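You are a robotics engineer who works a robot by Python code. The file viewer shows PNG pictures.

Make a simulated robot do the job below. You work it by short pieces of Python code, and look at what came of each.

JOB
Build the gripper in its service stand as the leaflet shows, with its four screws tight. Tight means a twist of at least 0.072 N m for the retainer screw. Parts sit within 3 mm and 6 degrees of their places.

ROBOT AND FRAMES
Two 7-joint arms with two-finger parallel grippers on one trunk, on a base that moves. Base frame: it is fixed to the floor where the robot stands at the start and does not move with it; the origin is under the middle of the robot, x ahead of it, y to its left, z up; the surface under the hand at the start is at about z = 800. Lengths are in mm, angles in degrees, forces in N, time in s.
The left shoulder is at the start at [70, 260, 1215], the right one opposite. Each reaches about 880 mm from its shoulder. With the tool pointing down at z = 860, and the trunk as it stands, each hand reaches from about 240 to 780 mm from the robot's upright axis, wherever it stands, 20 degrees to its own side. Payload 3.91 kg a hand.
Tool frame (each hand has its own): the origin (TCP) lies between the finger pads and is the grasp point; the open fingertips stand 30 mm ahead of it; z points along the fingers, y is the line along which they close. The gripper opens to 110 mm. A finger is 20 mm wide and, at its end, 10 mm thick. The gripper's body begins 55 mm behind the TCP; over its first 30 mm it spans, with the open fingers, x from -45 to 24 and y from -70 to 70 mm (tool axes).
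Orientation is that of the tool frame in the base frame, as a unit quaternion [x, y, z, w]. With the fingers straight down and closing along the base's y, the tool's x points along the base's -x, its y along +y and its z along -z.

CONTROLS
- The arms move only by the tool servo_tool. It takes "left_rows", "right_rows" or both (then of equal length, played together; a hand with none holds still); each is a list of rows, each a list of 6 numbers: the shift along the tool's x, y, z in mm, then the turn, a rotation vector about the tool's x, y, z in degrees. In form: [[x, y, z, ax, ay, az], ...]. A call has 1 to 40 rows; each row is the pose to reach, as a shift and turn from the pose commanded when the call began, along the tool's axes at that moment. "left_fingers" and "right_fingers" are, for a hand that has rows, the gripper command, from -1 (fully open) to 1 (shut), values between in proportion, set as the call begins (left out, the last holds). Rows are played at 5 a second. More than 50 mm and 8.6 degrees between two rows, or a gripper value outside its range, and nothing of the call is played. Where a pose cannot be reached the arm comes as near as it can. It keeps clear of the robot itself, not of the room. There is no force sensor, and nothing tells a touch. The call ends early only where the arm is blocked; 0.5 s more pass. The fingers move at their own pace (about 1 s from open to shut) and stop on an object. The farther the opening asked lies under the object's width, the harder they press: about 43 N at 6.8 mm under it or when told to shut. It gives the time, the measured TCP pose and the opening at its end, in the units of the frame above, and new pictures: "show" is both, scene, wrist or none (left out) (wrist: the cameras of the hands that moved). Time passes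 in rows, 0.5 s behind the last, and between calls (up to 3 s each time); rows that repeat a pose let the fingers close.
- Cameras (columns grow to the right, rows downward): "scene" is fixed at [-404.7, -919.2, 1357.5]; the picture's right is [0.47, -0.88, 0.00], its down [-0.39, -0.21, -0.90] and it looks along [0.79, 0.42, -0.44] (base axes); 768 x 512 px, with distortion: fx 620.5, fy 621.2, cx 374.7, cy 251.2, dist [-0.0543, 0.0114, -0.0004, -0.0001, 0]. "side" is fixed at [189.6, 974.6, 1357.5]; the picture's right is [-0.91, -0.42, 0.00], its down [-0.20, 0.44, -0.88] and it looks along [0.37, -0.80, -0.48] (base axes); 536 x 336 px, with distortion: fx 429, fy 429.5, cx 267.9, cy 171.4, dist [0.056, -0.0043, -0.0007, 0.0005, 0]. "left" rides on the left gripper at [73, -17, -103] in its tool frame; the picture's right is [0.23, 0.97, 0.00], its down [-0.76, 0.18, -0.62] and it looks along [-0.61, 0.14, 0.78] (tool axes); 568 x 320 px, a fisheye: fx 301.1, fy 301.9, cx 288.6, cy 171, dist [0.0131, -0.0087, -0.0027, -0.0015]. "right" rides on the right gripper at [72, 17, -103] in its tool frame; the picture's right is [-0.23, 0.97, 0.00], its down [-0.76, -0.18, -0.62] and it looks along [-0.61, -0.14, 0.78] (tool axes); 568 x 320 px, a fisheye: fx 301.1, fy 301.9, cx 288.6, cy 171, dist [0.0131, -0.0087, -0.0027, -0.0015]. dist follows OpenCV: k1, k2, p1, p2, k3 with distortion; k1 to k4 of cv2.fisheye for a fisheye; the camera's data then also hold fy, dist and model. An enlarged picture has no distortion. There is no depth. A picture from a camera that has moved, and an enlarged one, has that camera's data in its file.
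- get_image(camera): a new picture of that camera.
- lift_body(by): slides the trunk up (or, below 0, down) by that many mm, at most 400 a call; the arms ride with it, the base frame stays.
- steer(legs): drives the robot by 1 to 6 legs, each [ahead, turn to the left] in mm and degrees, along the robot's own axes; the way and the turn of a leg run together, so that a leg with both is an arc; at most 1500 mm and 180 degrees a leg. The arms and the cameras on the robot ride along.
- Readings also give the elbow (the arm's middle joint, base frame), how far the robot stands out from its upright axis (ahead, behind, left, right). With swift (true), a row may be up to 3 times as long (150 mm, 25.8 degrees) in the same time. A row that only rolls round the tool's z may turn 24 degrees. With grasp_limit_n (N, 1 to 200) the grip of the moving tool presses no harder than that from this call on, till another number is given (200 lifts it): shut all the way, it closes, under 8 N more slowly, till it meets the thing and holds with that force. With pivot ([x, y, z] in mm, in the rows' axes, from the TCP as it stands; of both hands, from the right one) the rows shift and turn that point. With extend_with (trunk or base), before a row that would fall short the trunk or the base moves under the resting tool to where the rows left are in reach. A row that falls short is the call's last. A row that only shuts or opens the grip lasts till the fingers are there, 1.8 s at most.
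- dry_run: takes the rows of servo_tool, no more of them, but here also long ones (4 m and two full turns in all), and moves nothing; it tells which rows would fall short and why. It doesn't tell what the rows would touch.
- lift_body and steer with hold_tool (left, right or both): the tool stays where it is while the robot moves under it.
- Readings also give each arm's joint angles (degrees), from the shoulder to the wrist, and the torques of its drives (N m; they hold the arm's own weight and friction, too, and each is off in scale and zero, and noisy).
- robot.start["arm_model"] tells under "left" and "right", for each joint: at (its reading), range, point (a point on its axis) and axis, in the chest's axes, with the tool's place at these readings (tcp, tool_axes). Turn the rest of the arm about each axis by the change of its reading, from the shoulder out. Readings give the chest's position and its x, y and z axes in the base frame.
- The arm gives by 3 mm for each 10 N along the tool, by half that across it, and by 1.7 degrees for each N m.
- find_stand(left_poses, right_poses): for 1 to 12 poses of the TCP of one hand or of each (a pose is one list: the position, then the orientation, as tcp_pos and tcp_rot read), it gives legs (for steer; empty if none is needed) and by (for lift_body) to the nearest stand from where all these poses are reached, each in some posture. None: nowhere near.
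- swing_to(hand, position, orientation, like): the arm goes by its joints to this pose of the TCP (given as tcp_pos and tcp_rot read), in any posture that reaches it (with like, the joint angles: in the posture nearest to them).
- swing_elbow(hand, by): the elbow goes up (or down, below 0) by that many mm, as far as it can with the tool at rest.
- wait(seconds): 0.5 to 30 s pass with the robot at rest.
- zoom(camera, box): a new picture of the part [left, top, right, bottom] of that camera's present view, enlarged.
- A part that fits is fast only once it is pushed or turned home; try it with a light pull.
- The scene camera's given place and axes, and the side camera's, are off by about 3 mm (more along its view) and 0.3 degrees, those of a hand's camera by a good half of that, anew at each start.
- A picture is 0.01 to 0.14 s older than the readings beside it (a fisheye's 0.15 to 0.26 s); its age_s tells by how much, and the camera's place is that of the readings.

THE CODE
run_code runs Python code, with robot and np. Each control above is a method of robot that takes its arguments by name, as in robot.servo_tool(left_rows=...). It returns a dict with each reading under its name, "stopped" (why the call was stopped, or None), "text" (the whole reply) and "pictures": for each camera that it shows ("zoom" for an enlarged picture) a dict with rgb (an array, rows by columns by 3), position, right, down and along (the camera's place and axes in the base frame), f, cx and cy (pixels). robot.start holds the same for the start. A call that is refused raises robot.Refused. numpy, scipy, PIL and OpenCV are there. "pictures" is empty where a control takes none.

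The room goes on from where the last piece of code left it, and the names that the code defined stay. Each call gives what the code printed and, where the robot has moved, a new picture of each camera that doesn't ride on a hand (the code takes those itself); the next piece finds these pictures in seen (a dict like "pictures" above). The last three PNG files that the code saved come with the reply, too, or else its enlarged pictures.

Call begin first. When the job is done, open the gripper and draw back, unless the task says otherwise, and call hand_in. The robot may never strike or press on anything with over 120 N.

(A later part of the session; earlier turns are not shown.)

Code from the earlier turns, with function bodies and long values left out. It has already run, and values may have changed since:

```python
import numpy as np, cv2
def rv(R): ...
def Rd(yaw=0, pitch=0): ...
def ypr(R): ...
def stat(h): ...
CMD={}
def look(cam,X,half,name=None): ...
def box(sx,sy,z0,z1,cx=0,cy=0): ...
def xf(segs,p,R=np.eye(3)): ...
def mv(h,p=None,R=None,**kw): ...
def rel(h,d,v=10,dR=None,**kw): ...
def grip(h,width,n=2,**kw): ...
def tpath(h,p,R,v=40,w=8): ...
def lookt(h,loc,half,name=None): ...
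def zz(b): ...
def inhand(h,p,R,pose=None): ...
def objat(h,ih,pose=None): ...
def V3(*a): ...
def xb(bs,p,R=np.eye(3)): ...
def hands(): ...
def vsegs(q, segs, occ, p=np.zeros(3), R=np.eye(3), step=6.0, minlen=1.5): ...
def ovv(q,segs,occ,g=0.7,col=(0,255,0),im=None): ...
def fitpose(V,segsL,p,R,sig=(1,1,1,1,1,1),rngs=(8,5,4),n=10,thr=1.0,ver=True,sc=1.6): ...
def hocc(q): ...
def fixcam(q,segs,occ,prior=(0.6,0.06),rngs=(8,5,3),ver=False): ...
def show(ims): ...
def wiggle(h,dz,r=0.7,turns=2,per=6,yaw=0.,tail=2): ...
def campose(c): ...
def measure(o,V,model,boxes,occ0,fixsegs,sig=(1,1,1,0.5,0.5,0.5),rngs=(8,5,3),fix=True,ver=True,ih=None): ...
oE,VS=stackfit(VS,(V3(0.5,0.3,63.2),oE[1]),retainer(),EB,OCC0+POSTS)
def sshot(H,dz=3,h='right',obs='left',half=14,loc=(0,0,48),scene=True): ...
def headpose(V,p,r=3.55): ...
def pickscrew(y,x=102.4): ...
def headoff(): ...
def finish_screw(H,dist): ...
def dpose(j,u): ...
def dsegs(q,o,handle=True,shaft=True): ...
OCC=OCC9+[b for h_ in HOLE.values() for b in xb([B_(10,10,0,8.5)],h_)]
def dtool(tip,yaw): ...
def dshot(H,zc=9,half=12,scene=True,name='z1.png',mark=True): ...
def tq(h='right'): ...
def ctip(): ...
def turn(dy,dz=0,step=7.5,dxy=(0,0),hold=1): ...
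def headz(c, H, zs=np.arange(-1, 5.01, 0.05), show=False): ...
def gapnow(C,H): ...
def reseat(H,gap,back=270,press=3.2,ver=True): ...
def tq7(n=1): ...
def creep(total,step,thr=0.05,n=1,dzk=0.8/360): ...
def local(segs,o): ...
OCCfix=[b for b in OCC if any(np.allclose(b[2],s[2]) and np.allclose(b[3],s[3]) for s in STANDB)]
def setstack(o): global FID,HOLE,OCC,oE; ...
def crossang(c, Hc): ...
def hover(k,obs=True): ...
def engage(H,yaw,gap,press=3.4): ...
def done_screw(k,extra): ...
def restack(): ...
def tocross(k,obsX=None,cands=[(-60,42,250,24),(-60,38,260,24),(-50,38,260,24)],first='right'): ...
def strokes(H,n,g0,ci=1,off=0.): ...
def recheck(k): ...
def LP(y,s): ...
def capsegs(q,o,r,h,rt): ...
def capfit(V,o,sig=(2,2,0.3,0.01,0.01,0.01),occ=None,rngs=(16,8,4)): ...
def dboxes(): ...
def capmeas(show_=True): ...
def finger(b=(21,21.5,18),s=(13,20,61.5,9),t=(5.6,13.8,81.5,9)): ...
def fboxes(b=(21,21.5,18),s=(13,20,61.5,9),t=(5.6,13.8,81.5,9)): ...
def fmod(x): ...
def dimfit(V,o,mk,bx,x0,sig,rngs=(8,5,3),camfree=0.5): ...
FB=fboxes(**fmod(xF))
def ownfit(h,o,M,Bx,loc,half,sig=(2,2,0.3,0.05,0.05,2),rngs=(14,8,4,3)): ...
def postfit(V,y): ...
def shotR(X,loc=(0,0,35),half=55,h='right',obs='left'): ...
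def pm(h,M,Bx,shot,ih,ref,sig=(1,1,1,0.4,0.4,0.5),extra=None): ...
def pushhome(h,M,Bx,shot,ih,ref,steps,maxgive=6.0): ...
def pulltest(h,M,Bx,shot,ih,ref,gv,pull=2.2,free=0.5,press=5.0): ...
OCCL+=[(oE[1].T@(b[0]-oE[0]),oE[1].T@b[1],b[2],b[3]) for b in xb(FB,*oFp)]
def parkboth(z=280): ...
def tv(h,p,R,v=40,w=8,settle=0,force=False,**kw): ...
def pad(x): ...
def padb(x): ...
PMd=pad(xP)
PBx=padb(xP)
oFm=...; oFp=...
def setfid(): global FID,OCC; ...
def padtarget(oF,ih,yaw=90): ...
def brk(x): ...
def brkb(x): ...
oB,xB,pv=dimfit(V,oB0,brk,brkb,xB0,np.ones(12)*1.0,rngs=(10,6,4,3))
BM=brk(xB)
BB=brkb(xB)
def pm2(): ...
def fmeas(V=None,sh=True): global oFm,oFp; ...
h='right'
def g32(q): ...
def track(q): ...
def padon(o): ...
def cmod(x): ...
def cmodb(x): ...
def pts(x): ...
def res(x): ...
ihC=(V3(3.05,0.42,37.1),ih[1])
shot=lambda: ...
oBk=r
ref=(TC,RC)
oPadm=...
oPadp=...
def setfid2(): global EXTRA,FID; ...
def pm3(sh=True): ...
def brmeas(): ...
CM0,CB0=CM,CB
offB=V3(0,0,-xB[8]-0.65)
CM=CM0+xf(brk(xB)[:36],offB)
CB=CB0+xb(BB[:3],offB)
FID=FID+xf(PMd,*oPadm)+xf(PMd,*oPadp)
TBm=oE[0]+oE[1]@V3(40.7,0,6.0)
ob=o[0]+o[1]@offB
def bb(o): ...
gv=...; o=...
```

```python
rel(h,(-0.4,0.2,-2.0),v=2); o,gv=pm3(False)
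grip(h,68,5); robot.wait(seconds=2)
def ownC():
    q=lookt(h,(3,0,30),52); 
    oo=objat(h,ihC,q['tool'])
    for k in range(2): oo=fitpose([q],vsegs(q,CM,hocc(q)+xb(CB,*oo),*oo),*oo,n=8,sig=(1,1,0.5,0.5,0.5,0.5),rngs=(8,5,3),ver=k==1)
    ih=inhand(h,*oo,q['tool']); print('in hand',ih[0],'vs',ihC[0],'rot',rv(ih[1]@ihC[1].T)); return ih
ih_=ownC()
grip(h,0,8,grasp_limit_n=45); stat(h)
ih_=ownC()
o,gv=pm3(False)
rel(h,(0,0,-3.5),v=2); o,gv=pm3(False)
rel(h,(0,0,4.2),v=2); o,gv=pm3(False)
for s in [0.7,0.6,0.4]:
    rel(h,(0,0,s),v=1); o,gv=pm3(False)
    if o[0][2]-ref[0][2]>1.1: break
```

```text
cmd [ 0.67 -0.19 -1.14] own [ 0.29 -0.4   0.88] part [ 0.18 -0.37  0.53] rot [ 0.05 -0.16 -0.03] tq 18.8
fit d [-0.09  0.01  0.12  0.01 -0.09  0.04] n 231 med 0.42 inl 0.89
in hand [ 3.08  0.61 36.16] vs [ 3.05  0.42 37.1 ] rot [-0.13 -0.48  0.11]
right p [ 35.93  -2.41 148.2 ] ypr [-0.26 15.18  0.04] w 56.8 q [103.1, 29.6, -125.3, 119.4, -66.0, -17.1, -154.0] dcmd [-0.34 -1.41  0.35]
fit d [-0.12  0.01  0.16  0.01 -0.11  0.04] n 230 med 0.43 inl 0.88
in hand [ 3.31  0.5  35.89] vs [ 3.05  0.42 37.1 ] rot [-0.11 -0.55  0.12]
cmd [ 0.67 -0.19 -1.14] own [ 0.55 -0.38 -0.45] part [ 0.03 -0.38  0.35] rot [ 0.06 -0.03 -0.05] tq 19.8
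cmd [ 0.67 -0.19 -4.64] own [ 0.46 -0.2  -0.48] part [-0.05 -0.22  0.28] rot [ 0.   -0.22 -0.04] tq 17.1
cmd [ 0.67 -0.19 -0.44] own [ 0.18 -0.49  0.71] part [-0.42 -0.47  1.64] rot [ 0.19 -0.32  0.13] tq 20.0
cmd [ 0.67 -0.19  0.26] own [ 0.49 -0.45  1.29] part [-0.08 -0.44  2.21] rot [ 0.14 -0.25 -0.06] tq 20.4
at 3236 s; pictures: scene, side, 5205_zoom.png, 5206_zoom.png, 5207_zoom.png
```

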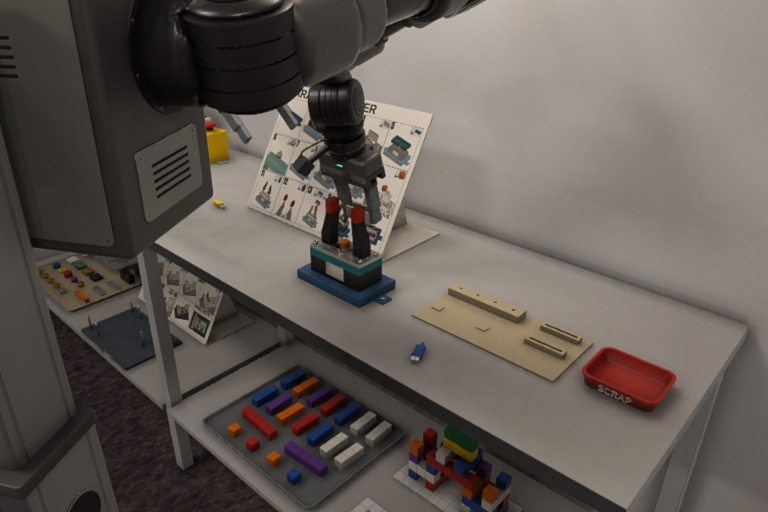

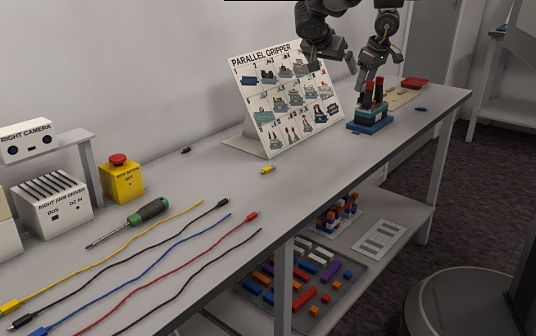

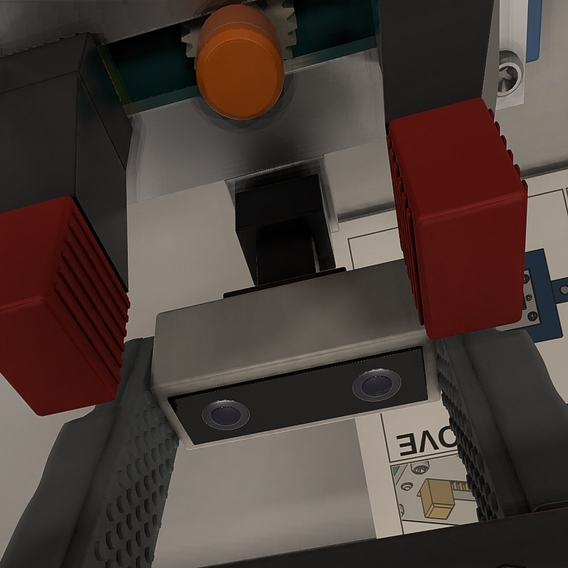

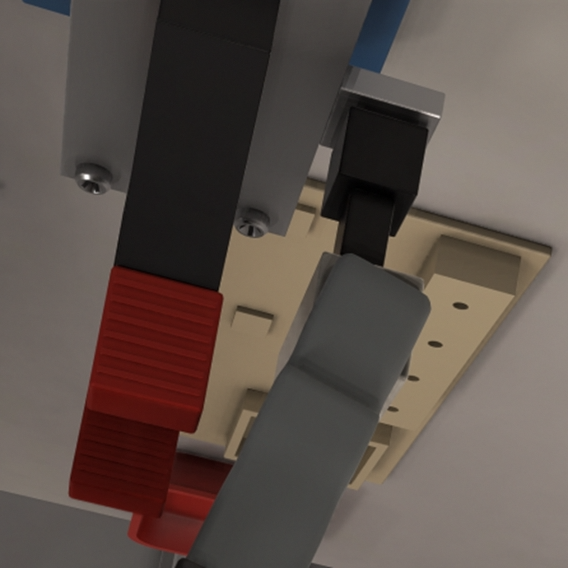

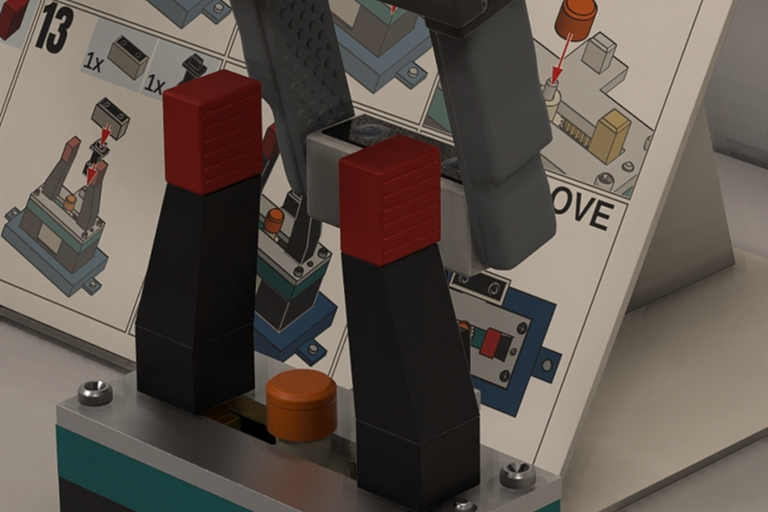

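```python
rel(h,(0,0.2,-4.5),v=2); o,gv=pm3(False)
rel(h,(0,0,2.6),v=2); o,gv=pm3(False); oCam=o
grip(h,72,5)
rel(h,(0,0,18),v=8); rel(h,(0,0,80),v=25); stat(h)
CM,CB=CM0,CB0
tv(h,V3(20,-90,300),Rd(280,8))
tv(h,V3(10,-90,300),Rd(190,5))
tv(h,V3(20,-110,280),Rd(95,20),width=24)
Rs=Rd(90,72); ps=V3(41.5,-25.5,91.8)
print(tpath(h,V3(41.5,-120,200),Rd(90,60),40,8)[:4])
print(tpath(h,ps+V3(0,-70,25),Rs,40,8)[:4]); print(tpath(h,ps,Rs,40,8)[:4])
```

```text
cmd [ 0.67  0.01 -4.24] own [ 0.18 -0.29 -0.45] part [-0.47 -0.27  0.46] rot [ 0.14 -0.33  0.25] tq 18.0
cmd [ 0.67  0.01 -1.64] own [ 0.24 -0.31 -0.36] part [-0.34 -0.31  0.48] rot [ 0.16 -0.19  0.24] tq 19.8
right p [ 35.28  -2.68 246.8 ] ypr [-0.27 15.05  0.14] w 72.0 q [115.8, 31.3, -120.8, 124.7, -71.3, -4.5, -151.4] dcmd [-0.99 -1.88  1.45]
(np.float64(89.13624511758927), np.float64(15.136048543592352), np.float64(4.663959345521632e-13), array([  94.82,   87.1 , -124.44,  117.87,  -12.53,   20.3 ,   60.43]))
(np.float64(89.95782165993903), np.float64(15.316838912750569), np.float64(5.120975798035567e-13), array([  68.24,   74.15, -124.23,  104.18,   21.77,   27.39,   58.56]))
(np.float64(88.86748988874), np.float64(15.480104873846415), np.float64(4.666375378177873e-13), array([  61.85,   64.68, -117.06,  101.71,   21.43,   19.93,   58.94]))
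at 3252 s; pictures: scene, side, 5216_zoom.png, 5217_zoom.png, 5218_zoom.png
```

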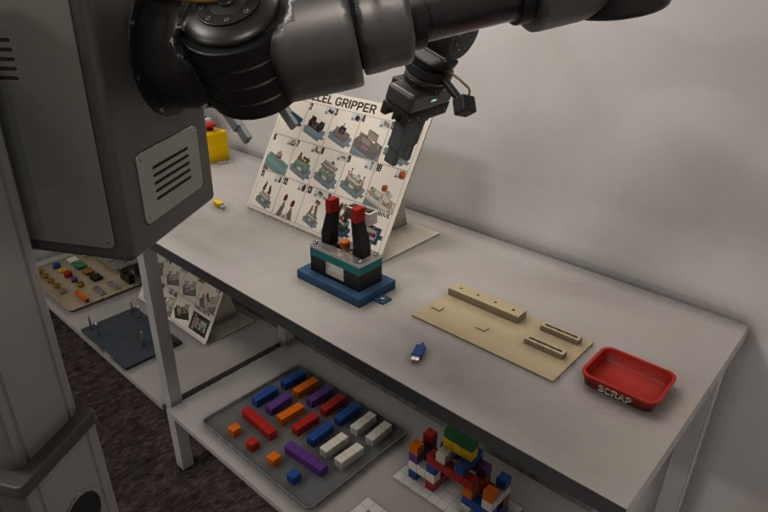

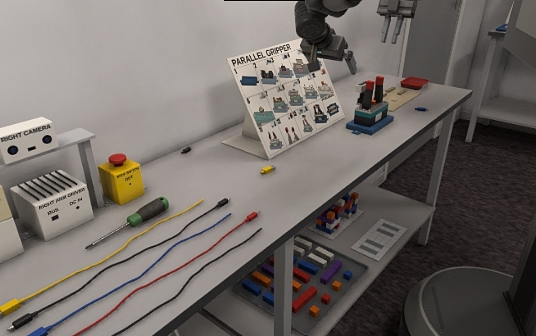

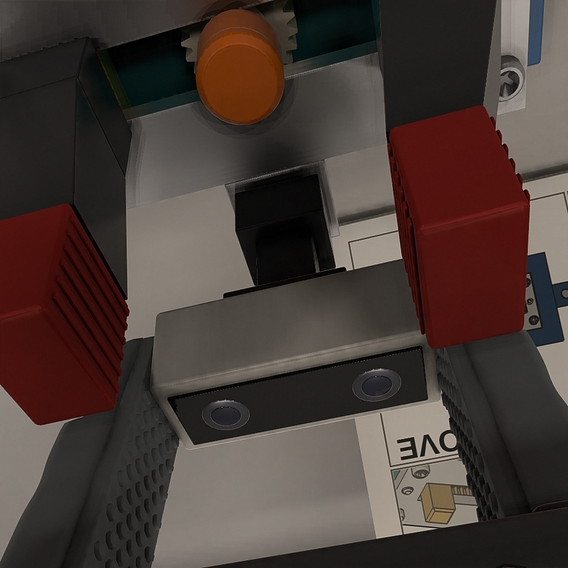

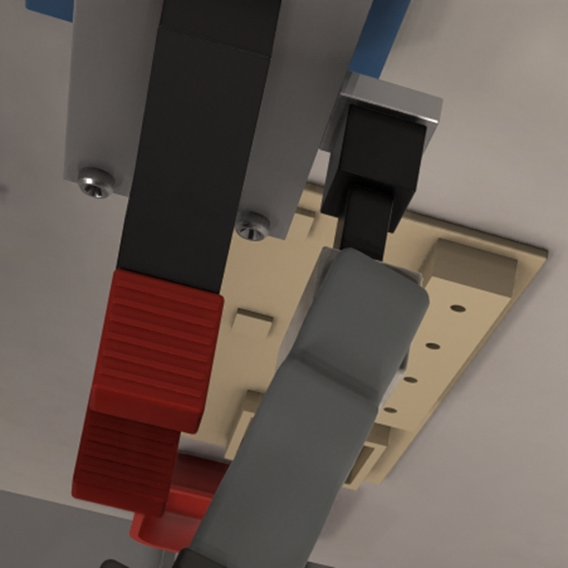

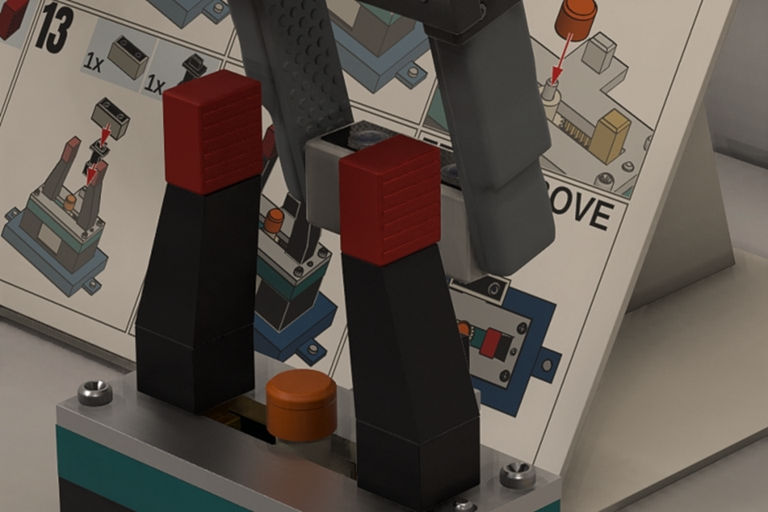

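```python
tv(h,V3(41.5,-130,220),Rd(90,60))
tv(h,V3(41.5,-125,150),Rs,v=25)
az=Rs[:,2]
tv(h,ps-az*70,Rs,v=15,settle=2); stat(h)
oBk2=(oCam[0]+oCam[1]@offB,oCam[1]); oBk2=(V3(oBk2[0][0],oBk2[0][1],oBk[0][2]),oBk[1])
EXTRA=xb(PBx,*oPadm)+xb(PBx,*oPadp)+xb(BB,*oBk2)+xb(CB,*oCam); setfid(); FID=FID+xf(PMd,*oPadm)+xf(PMd,*oPadp)
shotS=lambda: [look('right',TBm+V3(-10,-10,15),55),look('left',TBm+V3(-10,0,15),50),look('scene',TBm+V3(0,-70,10),130)]
V=shotS()
show([ovv(q,FID+xf(BM,*oBk2)+xf(CM,*oCam),OCC+hands(),0.6) for q in V])
```

```text
right p [ 41.83 -90.01 115.  ] ypr [89.72 71.96 -0.08] w 24.4 q [68.9, 74.5, -123.9, 105.3, 20.9, 26.4, 58.6] dcmd [0.33 2.06 1.57]
at 3258 s; pictures: scene, side, z1.png, z2.png
```

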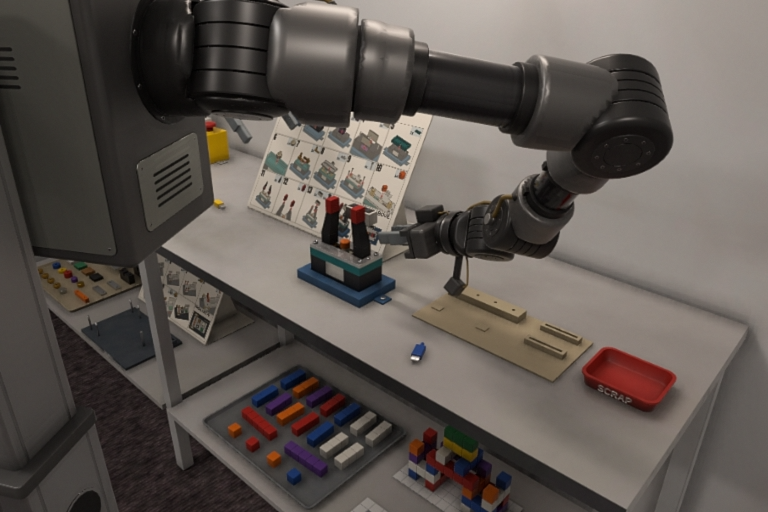

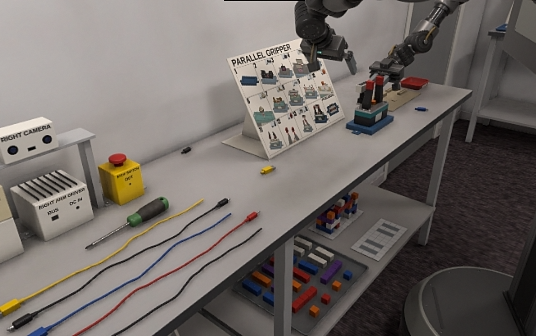

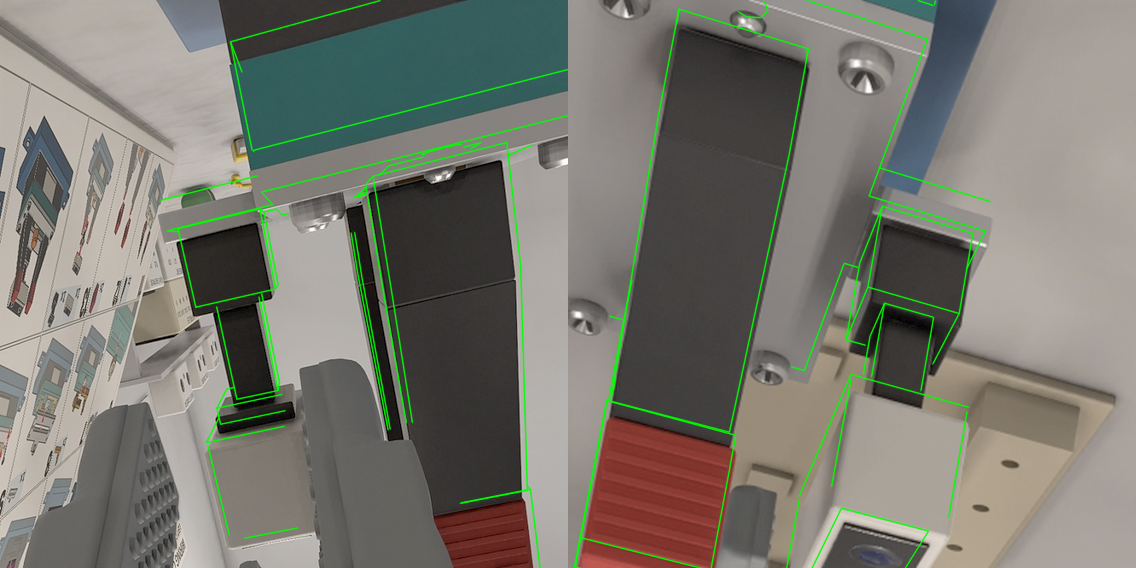

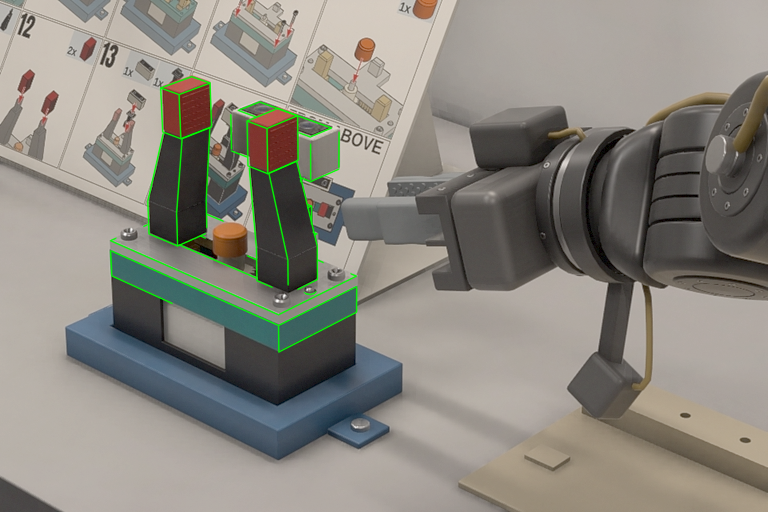

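```python
FID2=FID+xf(BM,*oBk2)+xf(CM,*oCam)
def tt(sh=True,F=None):
    F=F or FID2
    Vs=shotS(); V2=[]
    for q in Vs:
        r=fixcam(q,F,OCC+hands(),prior=(2.0,0.1),rngs=(24,16,10,6,4),ver=False); V2.append(r if isinstance(r,dict) else q)
    T=campose(V2[0]); print('true tcp',T[0],ypr(T[1]),'true-cmd',T[0]-CMD[h][0],'tq',tq(h)[:2])
    if sh: show([ovv(q,F+xf(box(20,44.4,-0.1,0)[:4],T[0]+T[1]@V3(0,0,30),T[1]),OCC,0.6) for q in V2])
    return T,V2
T,V2=tt()
```

```text
fixcam right [-0.88 -0.78 -3.06  0.17 -0.01  0.06] 0.51 85
true tcp [ 40.8  -92.51 111.84] [90.   72.07 -0.22] true-cmd [-0.7  -0.44 -1.59] tq [10.39  7.13]
at 3258 s; pictures: z1.png, z2.png
```

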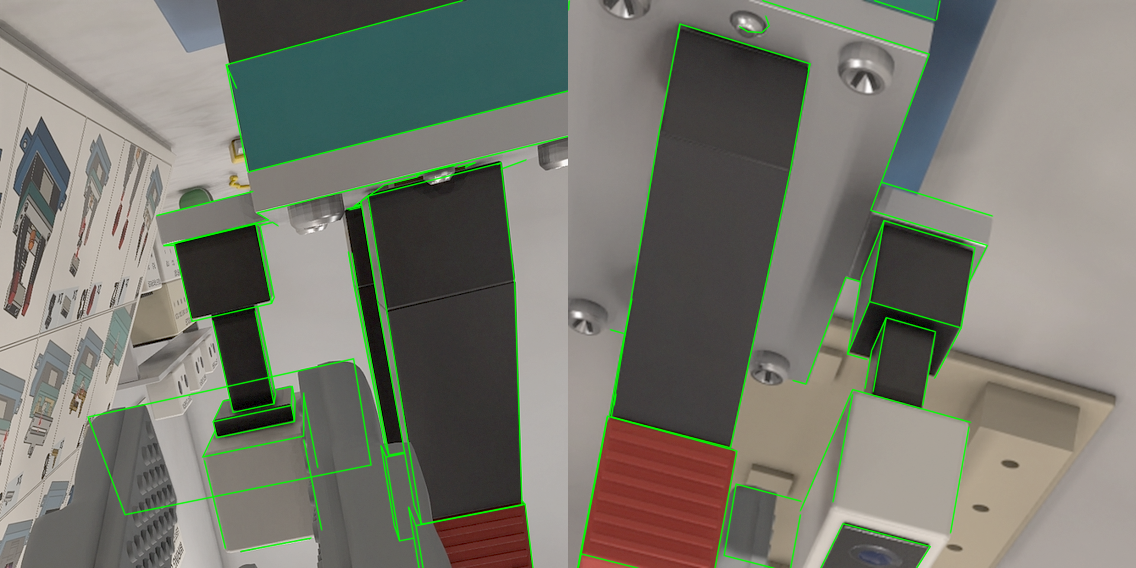

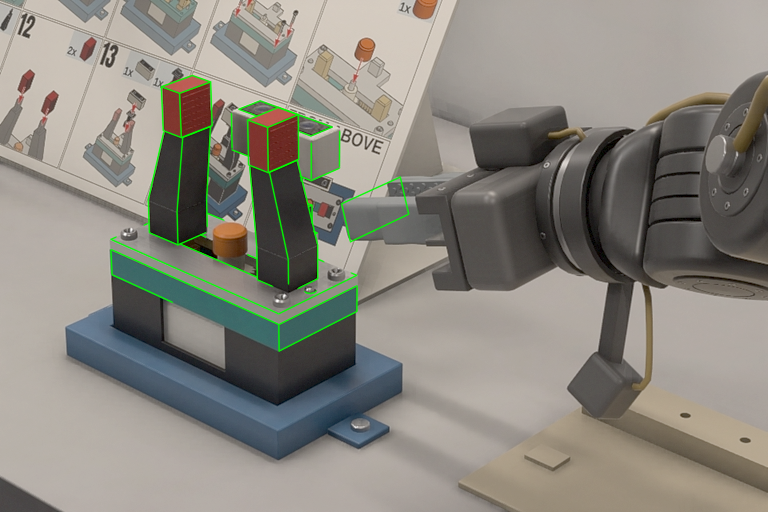

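```python
off=T[0]-CMD[h][0]; ps=V3(41.3,-25.5,92.0)
for back,dx in [(45,0.6),(25,0.6),(12,0.5)]:
    mv(h,ps-az*back-off+V3(dx,0,0),Rs,v=8); T,V2=tt(back==12); off=0.5*off+0.5*(T[0]-CMD[h][0])
```

```text
fixcam right [ 0.4  -1.13 -2.94 -0.03 -0.15  0.07] 0.54 84
true tcp [ 40.71 -69.43 105.44] [90.36 71.97 -0.53] true-cmd [-0.03 -1.43 -2.55] tq [11.72  7.42]
true tcp [ 43.28 -49.23 100.31] [90.22 71.94 -0.5 ] true-cmd [ 0.52 -0.96 -1.73] tq [12.3  7.3]
true tcp [ 42.65 -36.97  94.88] [90.68 72.09 -0.43] true-cmd [ 0.41 -0.94 -2.17] tq [13.09  7.27]
at 3263 s; pictures: scene, side, z1.png, z2.png
```

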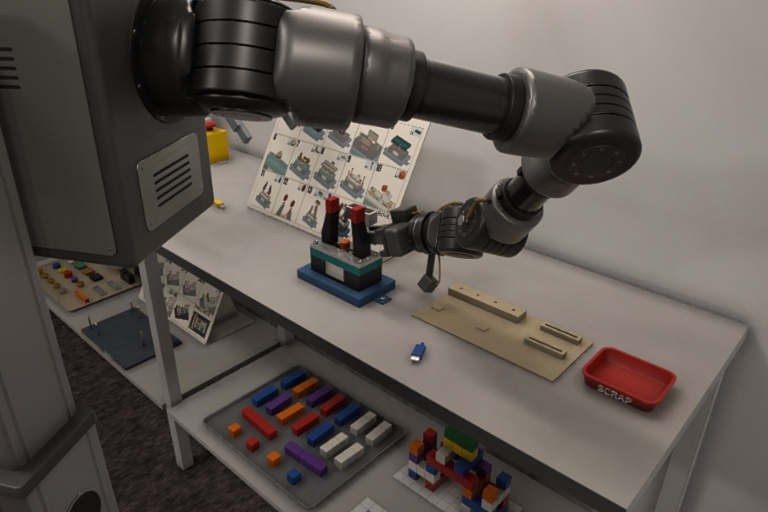

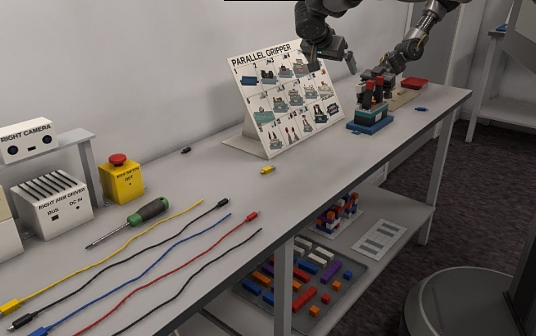

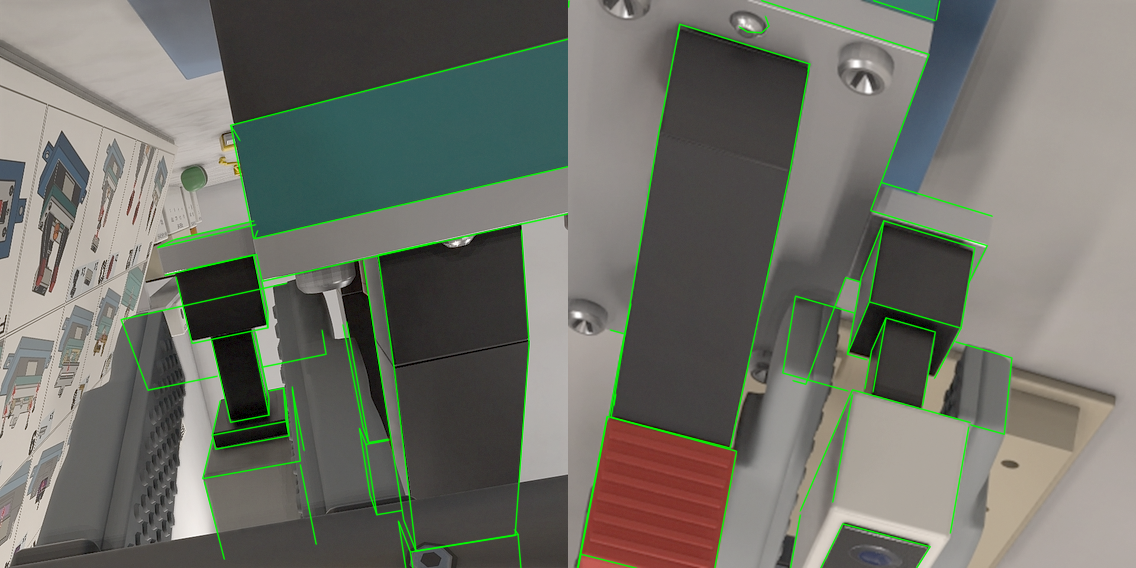

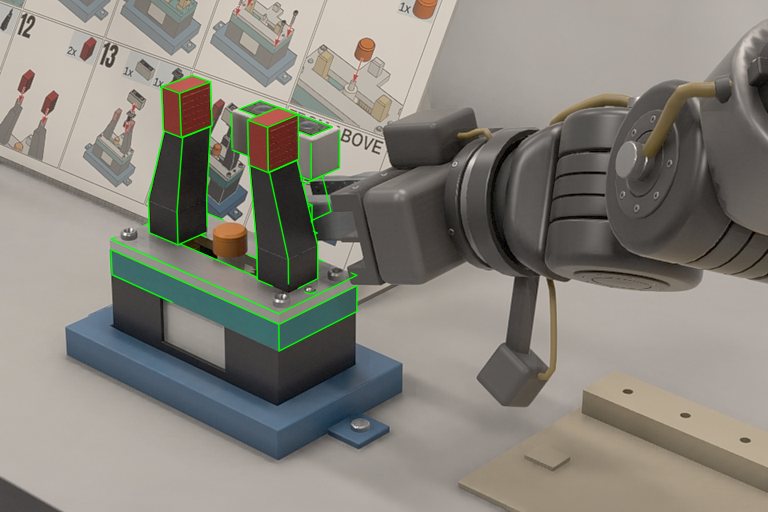

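```python
off=T[0]-CMD[h][0]
mv(h,ps-off+V3(0.2,0,0.3),Rs,v=6); T,V2=tt(False)
e=ps+V3(0.1,0,0.3)-T[0]
if abs(e[0])>0.4 or abs(e[2])>1: rel(h,e*0.8,v=2); T,V2=tt(False)
T,V2=tt()
```

```text
fixcam right [ 0.12 -0.98 -2.73  0.15 -0.17  0.14] 0.43 40
true tcp [ 41.32 -25.47  91.56] [90.56 72.15 -0.19] true-cmd [ 0.22 -1.25 -2.4 ] tq [13.21  7.19]
fixcam right [ 0.1  -0.98 -2.73  0.14 -0.17  0.13] 0.45 40
true tcp [ 41.31 -25.48  91.55] [90.56 72.15 -0.19] true-cmd [ 0.21 -1.26 -2.4 ] tq [13.21  7.19]
at 3264 s; pictures: scene, side, z1.png, z2.png
```

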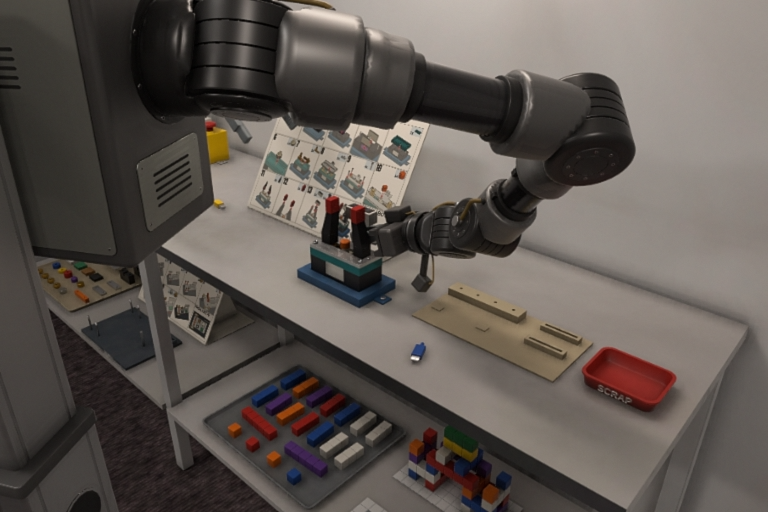

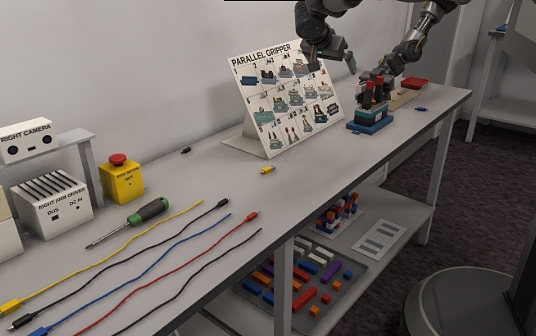

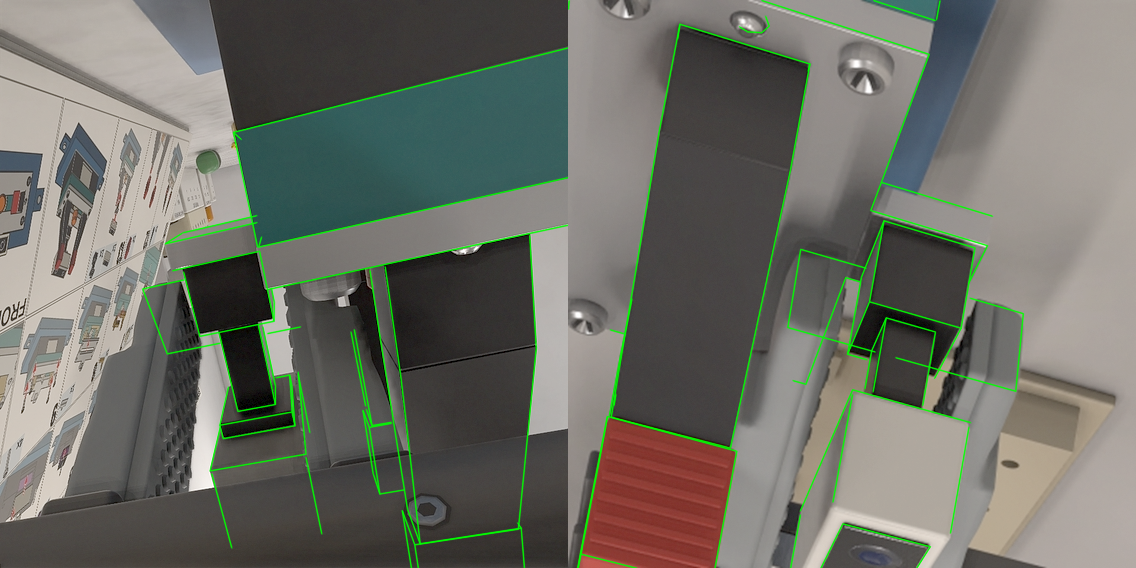

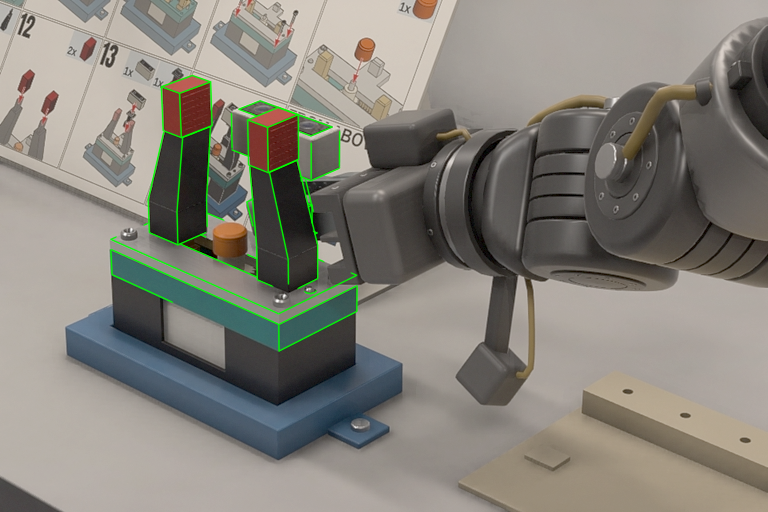

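```python
PM=CM0+xf(brk(xB)[:36],offB); PB=CB0+xb(BB[:3],offB)
OCCn=OCCfix+xb(OCCL[:-len(FB)],*oE)+xb(FB,*oFm)+xb(FB,*oFp)+xb(PBx,*oPadm)+xb(PBx,*oPadp)
oPr=oCam
def pair(sh=False):
    global oPr
    Vs=[look('right',TBm+V3(-10,-10,15),55),look('left',TBm+V3(-10,0,30),60),look('scene',TBm+V3(-15,0,35),70)]; V2=[]
    import io,contextlib
    with contextlib.redirect_stdout(io.StringIO()):
        for q in Vs:
            r=fixcam(q,FID,OCCn+hands()+xb(PB,*oPr),prior=(2.0,0.1),rngs=(24,16,10,6,4),ver=False); V2.append(r if isinstance(r,dict) else q)
        o,V_,ims=measure(oPr,V2,PM,PB,OCCn,FID,sig=(0.7,0.7,1.5,0.7,0.7,0.7),rngs=(10,6,4,3),fix=False,ih=None,ver=False)
    oPr=o; T=campose(V2[0])
    print('cmdz %.2f'%(CMD[h][0][2]-z0),'tcp-cmd',T[0]-CMD[h][0],'pair',o[0]-ref[0],'rot',rv(o[1]@ref[1].T),'tq',tq(h)[:2])
    if sh: show(ims)
    return o,T
z0=CMD[h][0][2]
pair()
grip(h,0,8,grasp_limit_n=45); stat(h)
pair()
for s in [1.2,1.2,1.0]:
    rel(h,(0,0,-s),v=1.5); o,T=pair()
o,T=pair(True)
```

```text
cmdz 0.00 tcp-cmd [ 0.32 -1.4  -2.44] pair [-0.1  -0.06  0.4 ] rot [ 0.12 -0.28  0.13] tq [13.21  7.19]
right p [ 41.29 -23.85  94.  ] ypr [90.19 72.02  0.08] w 16.8 q [65.7, 65.0, -120.7, 103.1, 22.0, 19.4, 59.9] dcmd [0.19 0.37 0.04]
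cmdz 0.00 tcp-cmd [ 0.35 -0.55  1.99] pair [-0.5  -0.22  0.86] rot [ 0.21 -0.15  0.41] tq [13.06  6.73]
cmdz -1.20 tcp-cmd [ 0.74 -1.09 -0.72] pair [-0.04  0.09  0.62] rot [ 0.15 -0.18  0.39] tq [11.8   7.21]
cmdz -2.40 tcp-cmd [ 0.73 -1.05  0.45] pair [-0.06  0.07  0.58] rot [ 0.17 -0.18  0.38] tq [10.71  7.27]
cmdz -3.40 tcp-cmd [ 0.72 -0.97  1.42] pair [-0.22 -0.16  0.63] rot [ 0.31 -0.24  0.46] tq [10.2   6.63]
cmdz -3.40 tcp-cmd [ 0.73 -1.02  1.42] pair [-0.21 -0.16  0.63] rot [ 0.32 -0.24  0.46] tq [10.2   6.63]
at 3270 s; pictures: scene, side, z1.png, z2.png
```

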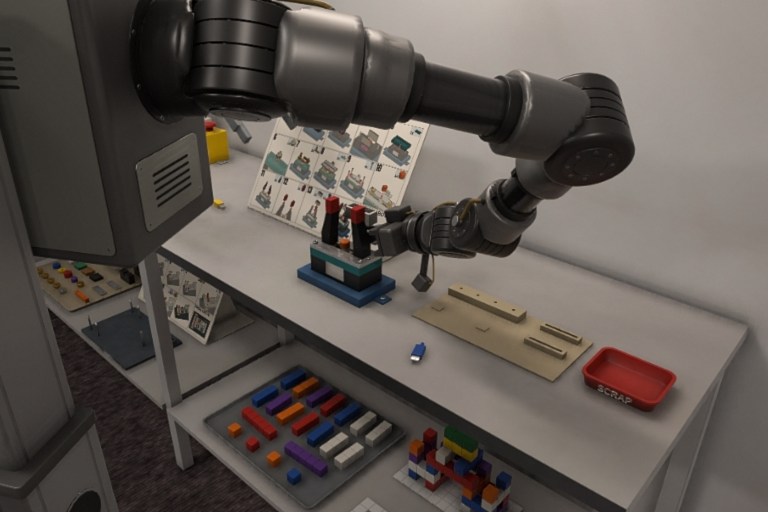

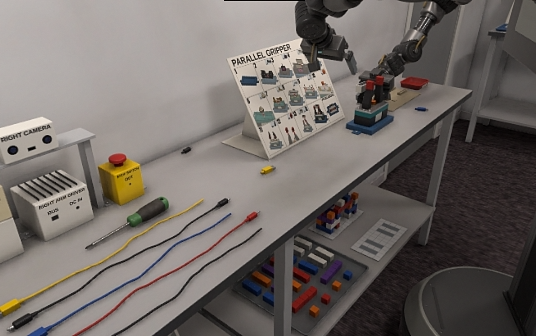

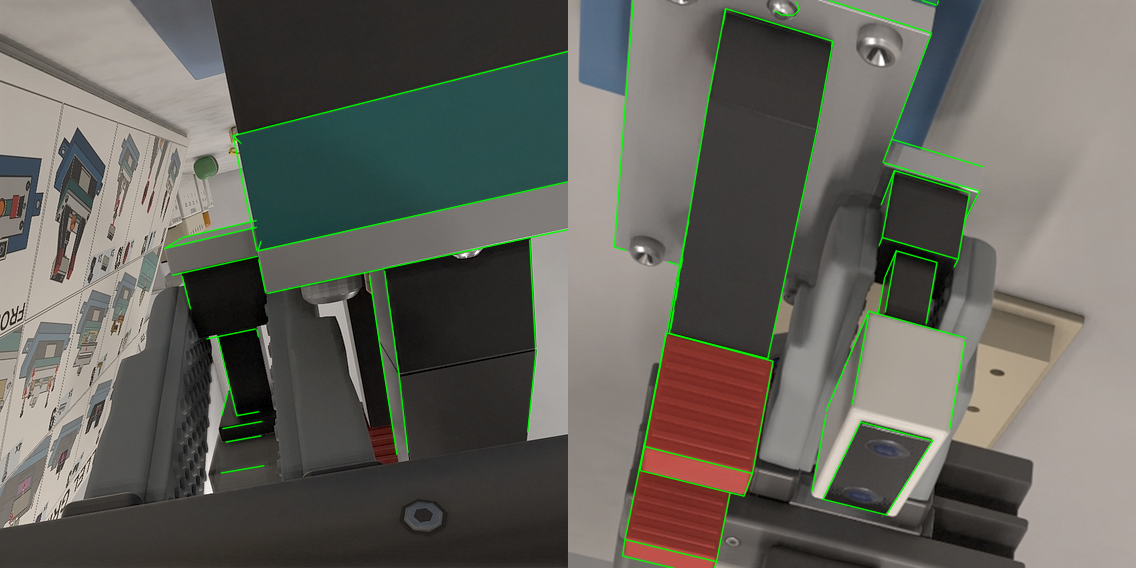

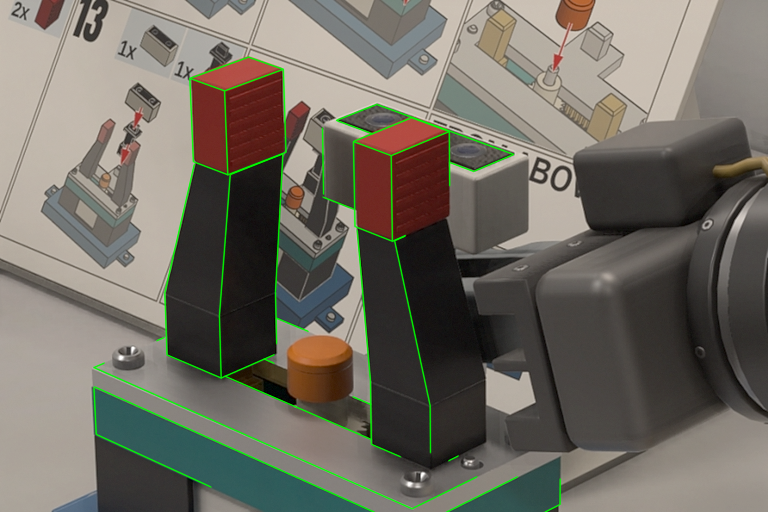

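```python
rel(h,(0,0,-1.5),v=1.5); o,T=pair()
rel(h,(0,0,4.5),v=2); o,T=pair()
for s in [0.6,0.5,0.5]:
    rel(h,(0,0,s),v=1); o,T=pair()
    if o[0][2]-ref[0][2]>1.15 or tq(h)[0]>14.4: break
o,T=pair(True)
```

```text
cmdz -4.90 tcp-cmd [ 0.72 -1.04  2.91] pair [-0.21 -0.15  0.62] rot [ 0.35 -0.27  0.47] tq [9.34 6.47]
cmdz -0.40 tcp-cmd [ 0.8  -1.17 -1.49] pair [-0.17 -0.05  0.66] rot [ 0.11 -0.29  0.5 ] tq [13.57  6.93]
cmdz 0.20 tcp-cmd [ 0.81 -1.18 -2.08] pair [-0.18 -0.06  0.67] rot [ 0.11 -0.31  0.51] tq [14.02  7.23]
cmdz 0.70 tcp-cmd [ 0.8  -1.16 -2.55] pair [-0.03  0.27  0.74] rot [ 0.02 -0.24  0.47] tq [15.84  6.33]
cmdz 0.70 tcp-cmd [ 0.8  -1.15 -2.55] pair [0.01 0.34 0.69] rot [ 0.09 -0.2   0.48] tq [15.84  6.33]
at 3275 s; pictures: scene, side, z1.png, z2.png
```

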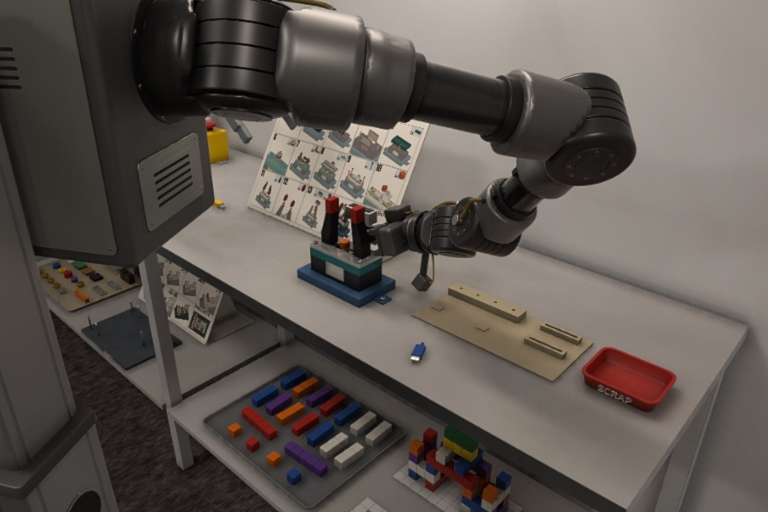

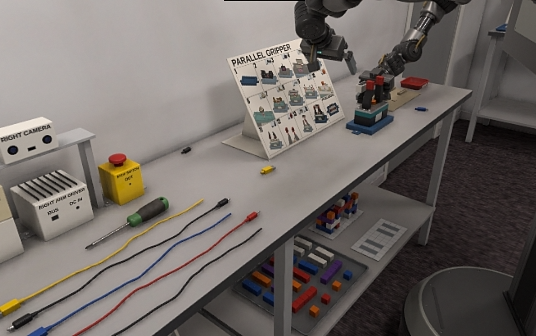

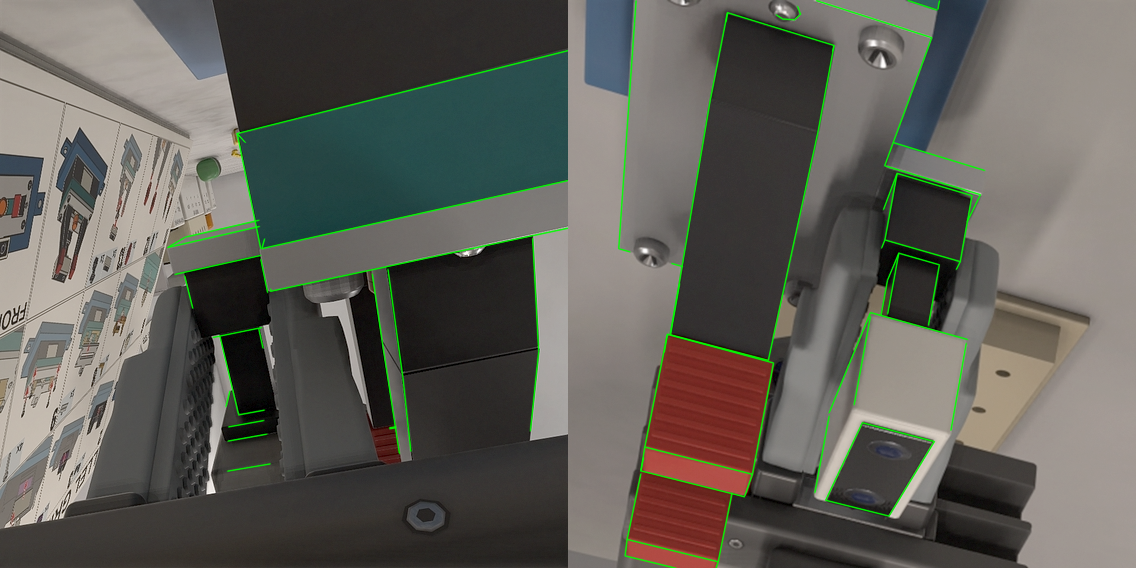

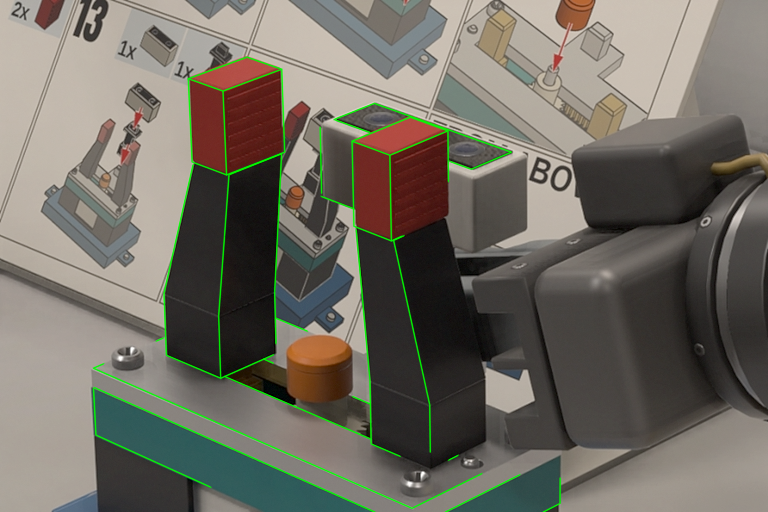

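```python
rel(h,(0,0,-1.2),v=1.5); o,T=pair()
rel(h,(0,0,-3.0),v=2); o,T=pair()
rel(h,(0,0,2.7),v=2); o,T=pair()
grip(h,24.5,5); o,T=pair()
rel(h,V3(0.4,0,0.3)-az*14,v=6); o,T=pair()
rel(h,-az*20,v=8); rel(h,-az*45,v=15); o,T=pair(True); stat(h)
```

```text
cmdz -0.50 tcp-cmd [ 0.72 -1.11 -1.38] pair [-0.05  0.18  0.63] rot [ 0.11 -0.23  0.44] tq [12.36  7.22]
cmdz -3.50 tcp-cmd [ 0.76 -1.22  1.55] pair [-0.04  0.21  0.6 ] rot [ 0.22 -0.24  0.46] tq [9.37 7.14]
cmdz -0.80 tcp-cmd [ 0.77 -1.1  -1.11] pair [-0.16  0.05  0.67] rot [ 0.18 -0.26  0.54] tq [12.66  7.2 ]
cmdz -0.80 tcp-cmd [ 0.96 -1.06 -1.29] pair [-0.01  0.46  0.58] rot [ 0.21 -0.19  0.39] tq [12.84  6.9 ]
cmdz 3.83 tcp-cmd [ 0.78 -1.04 -2.  ] pair [-0.1   0.09  0.57] rot [ 0.34 -0.22  0.47] tq [12.5   6.46]
cmdz 23.91 tcp-cmd [ 1.37 -1.26 -0.21] pair [-0.16 -0.22  0.47] rot [ 0.26 -0.23  0.44] tq [9.98 6.72]
right p [ 42.6 -98.8 119.7] ypr [90.19 72.02  0.08] w 25.0 q [68.1, 75.9, -121.7, 105.0, 19.0, 28.3, 58.3] dcmd [1.1  0.55 1.83]
at 3285 s; pictures: scene, side, z1.png, z2.png
```

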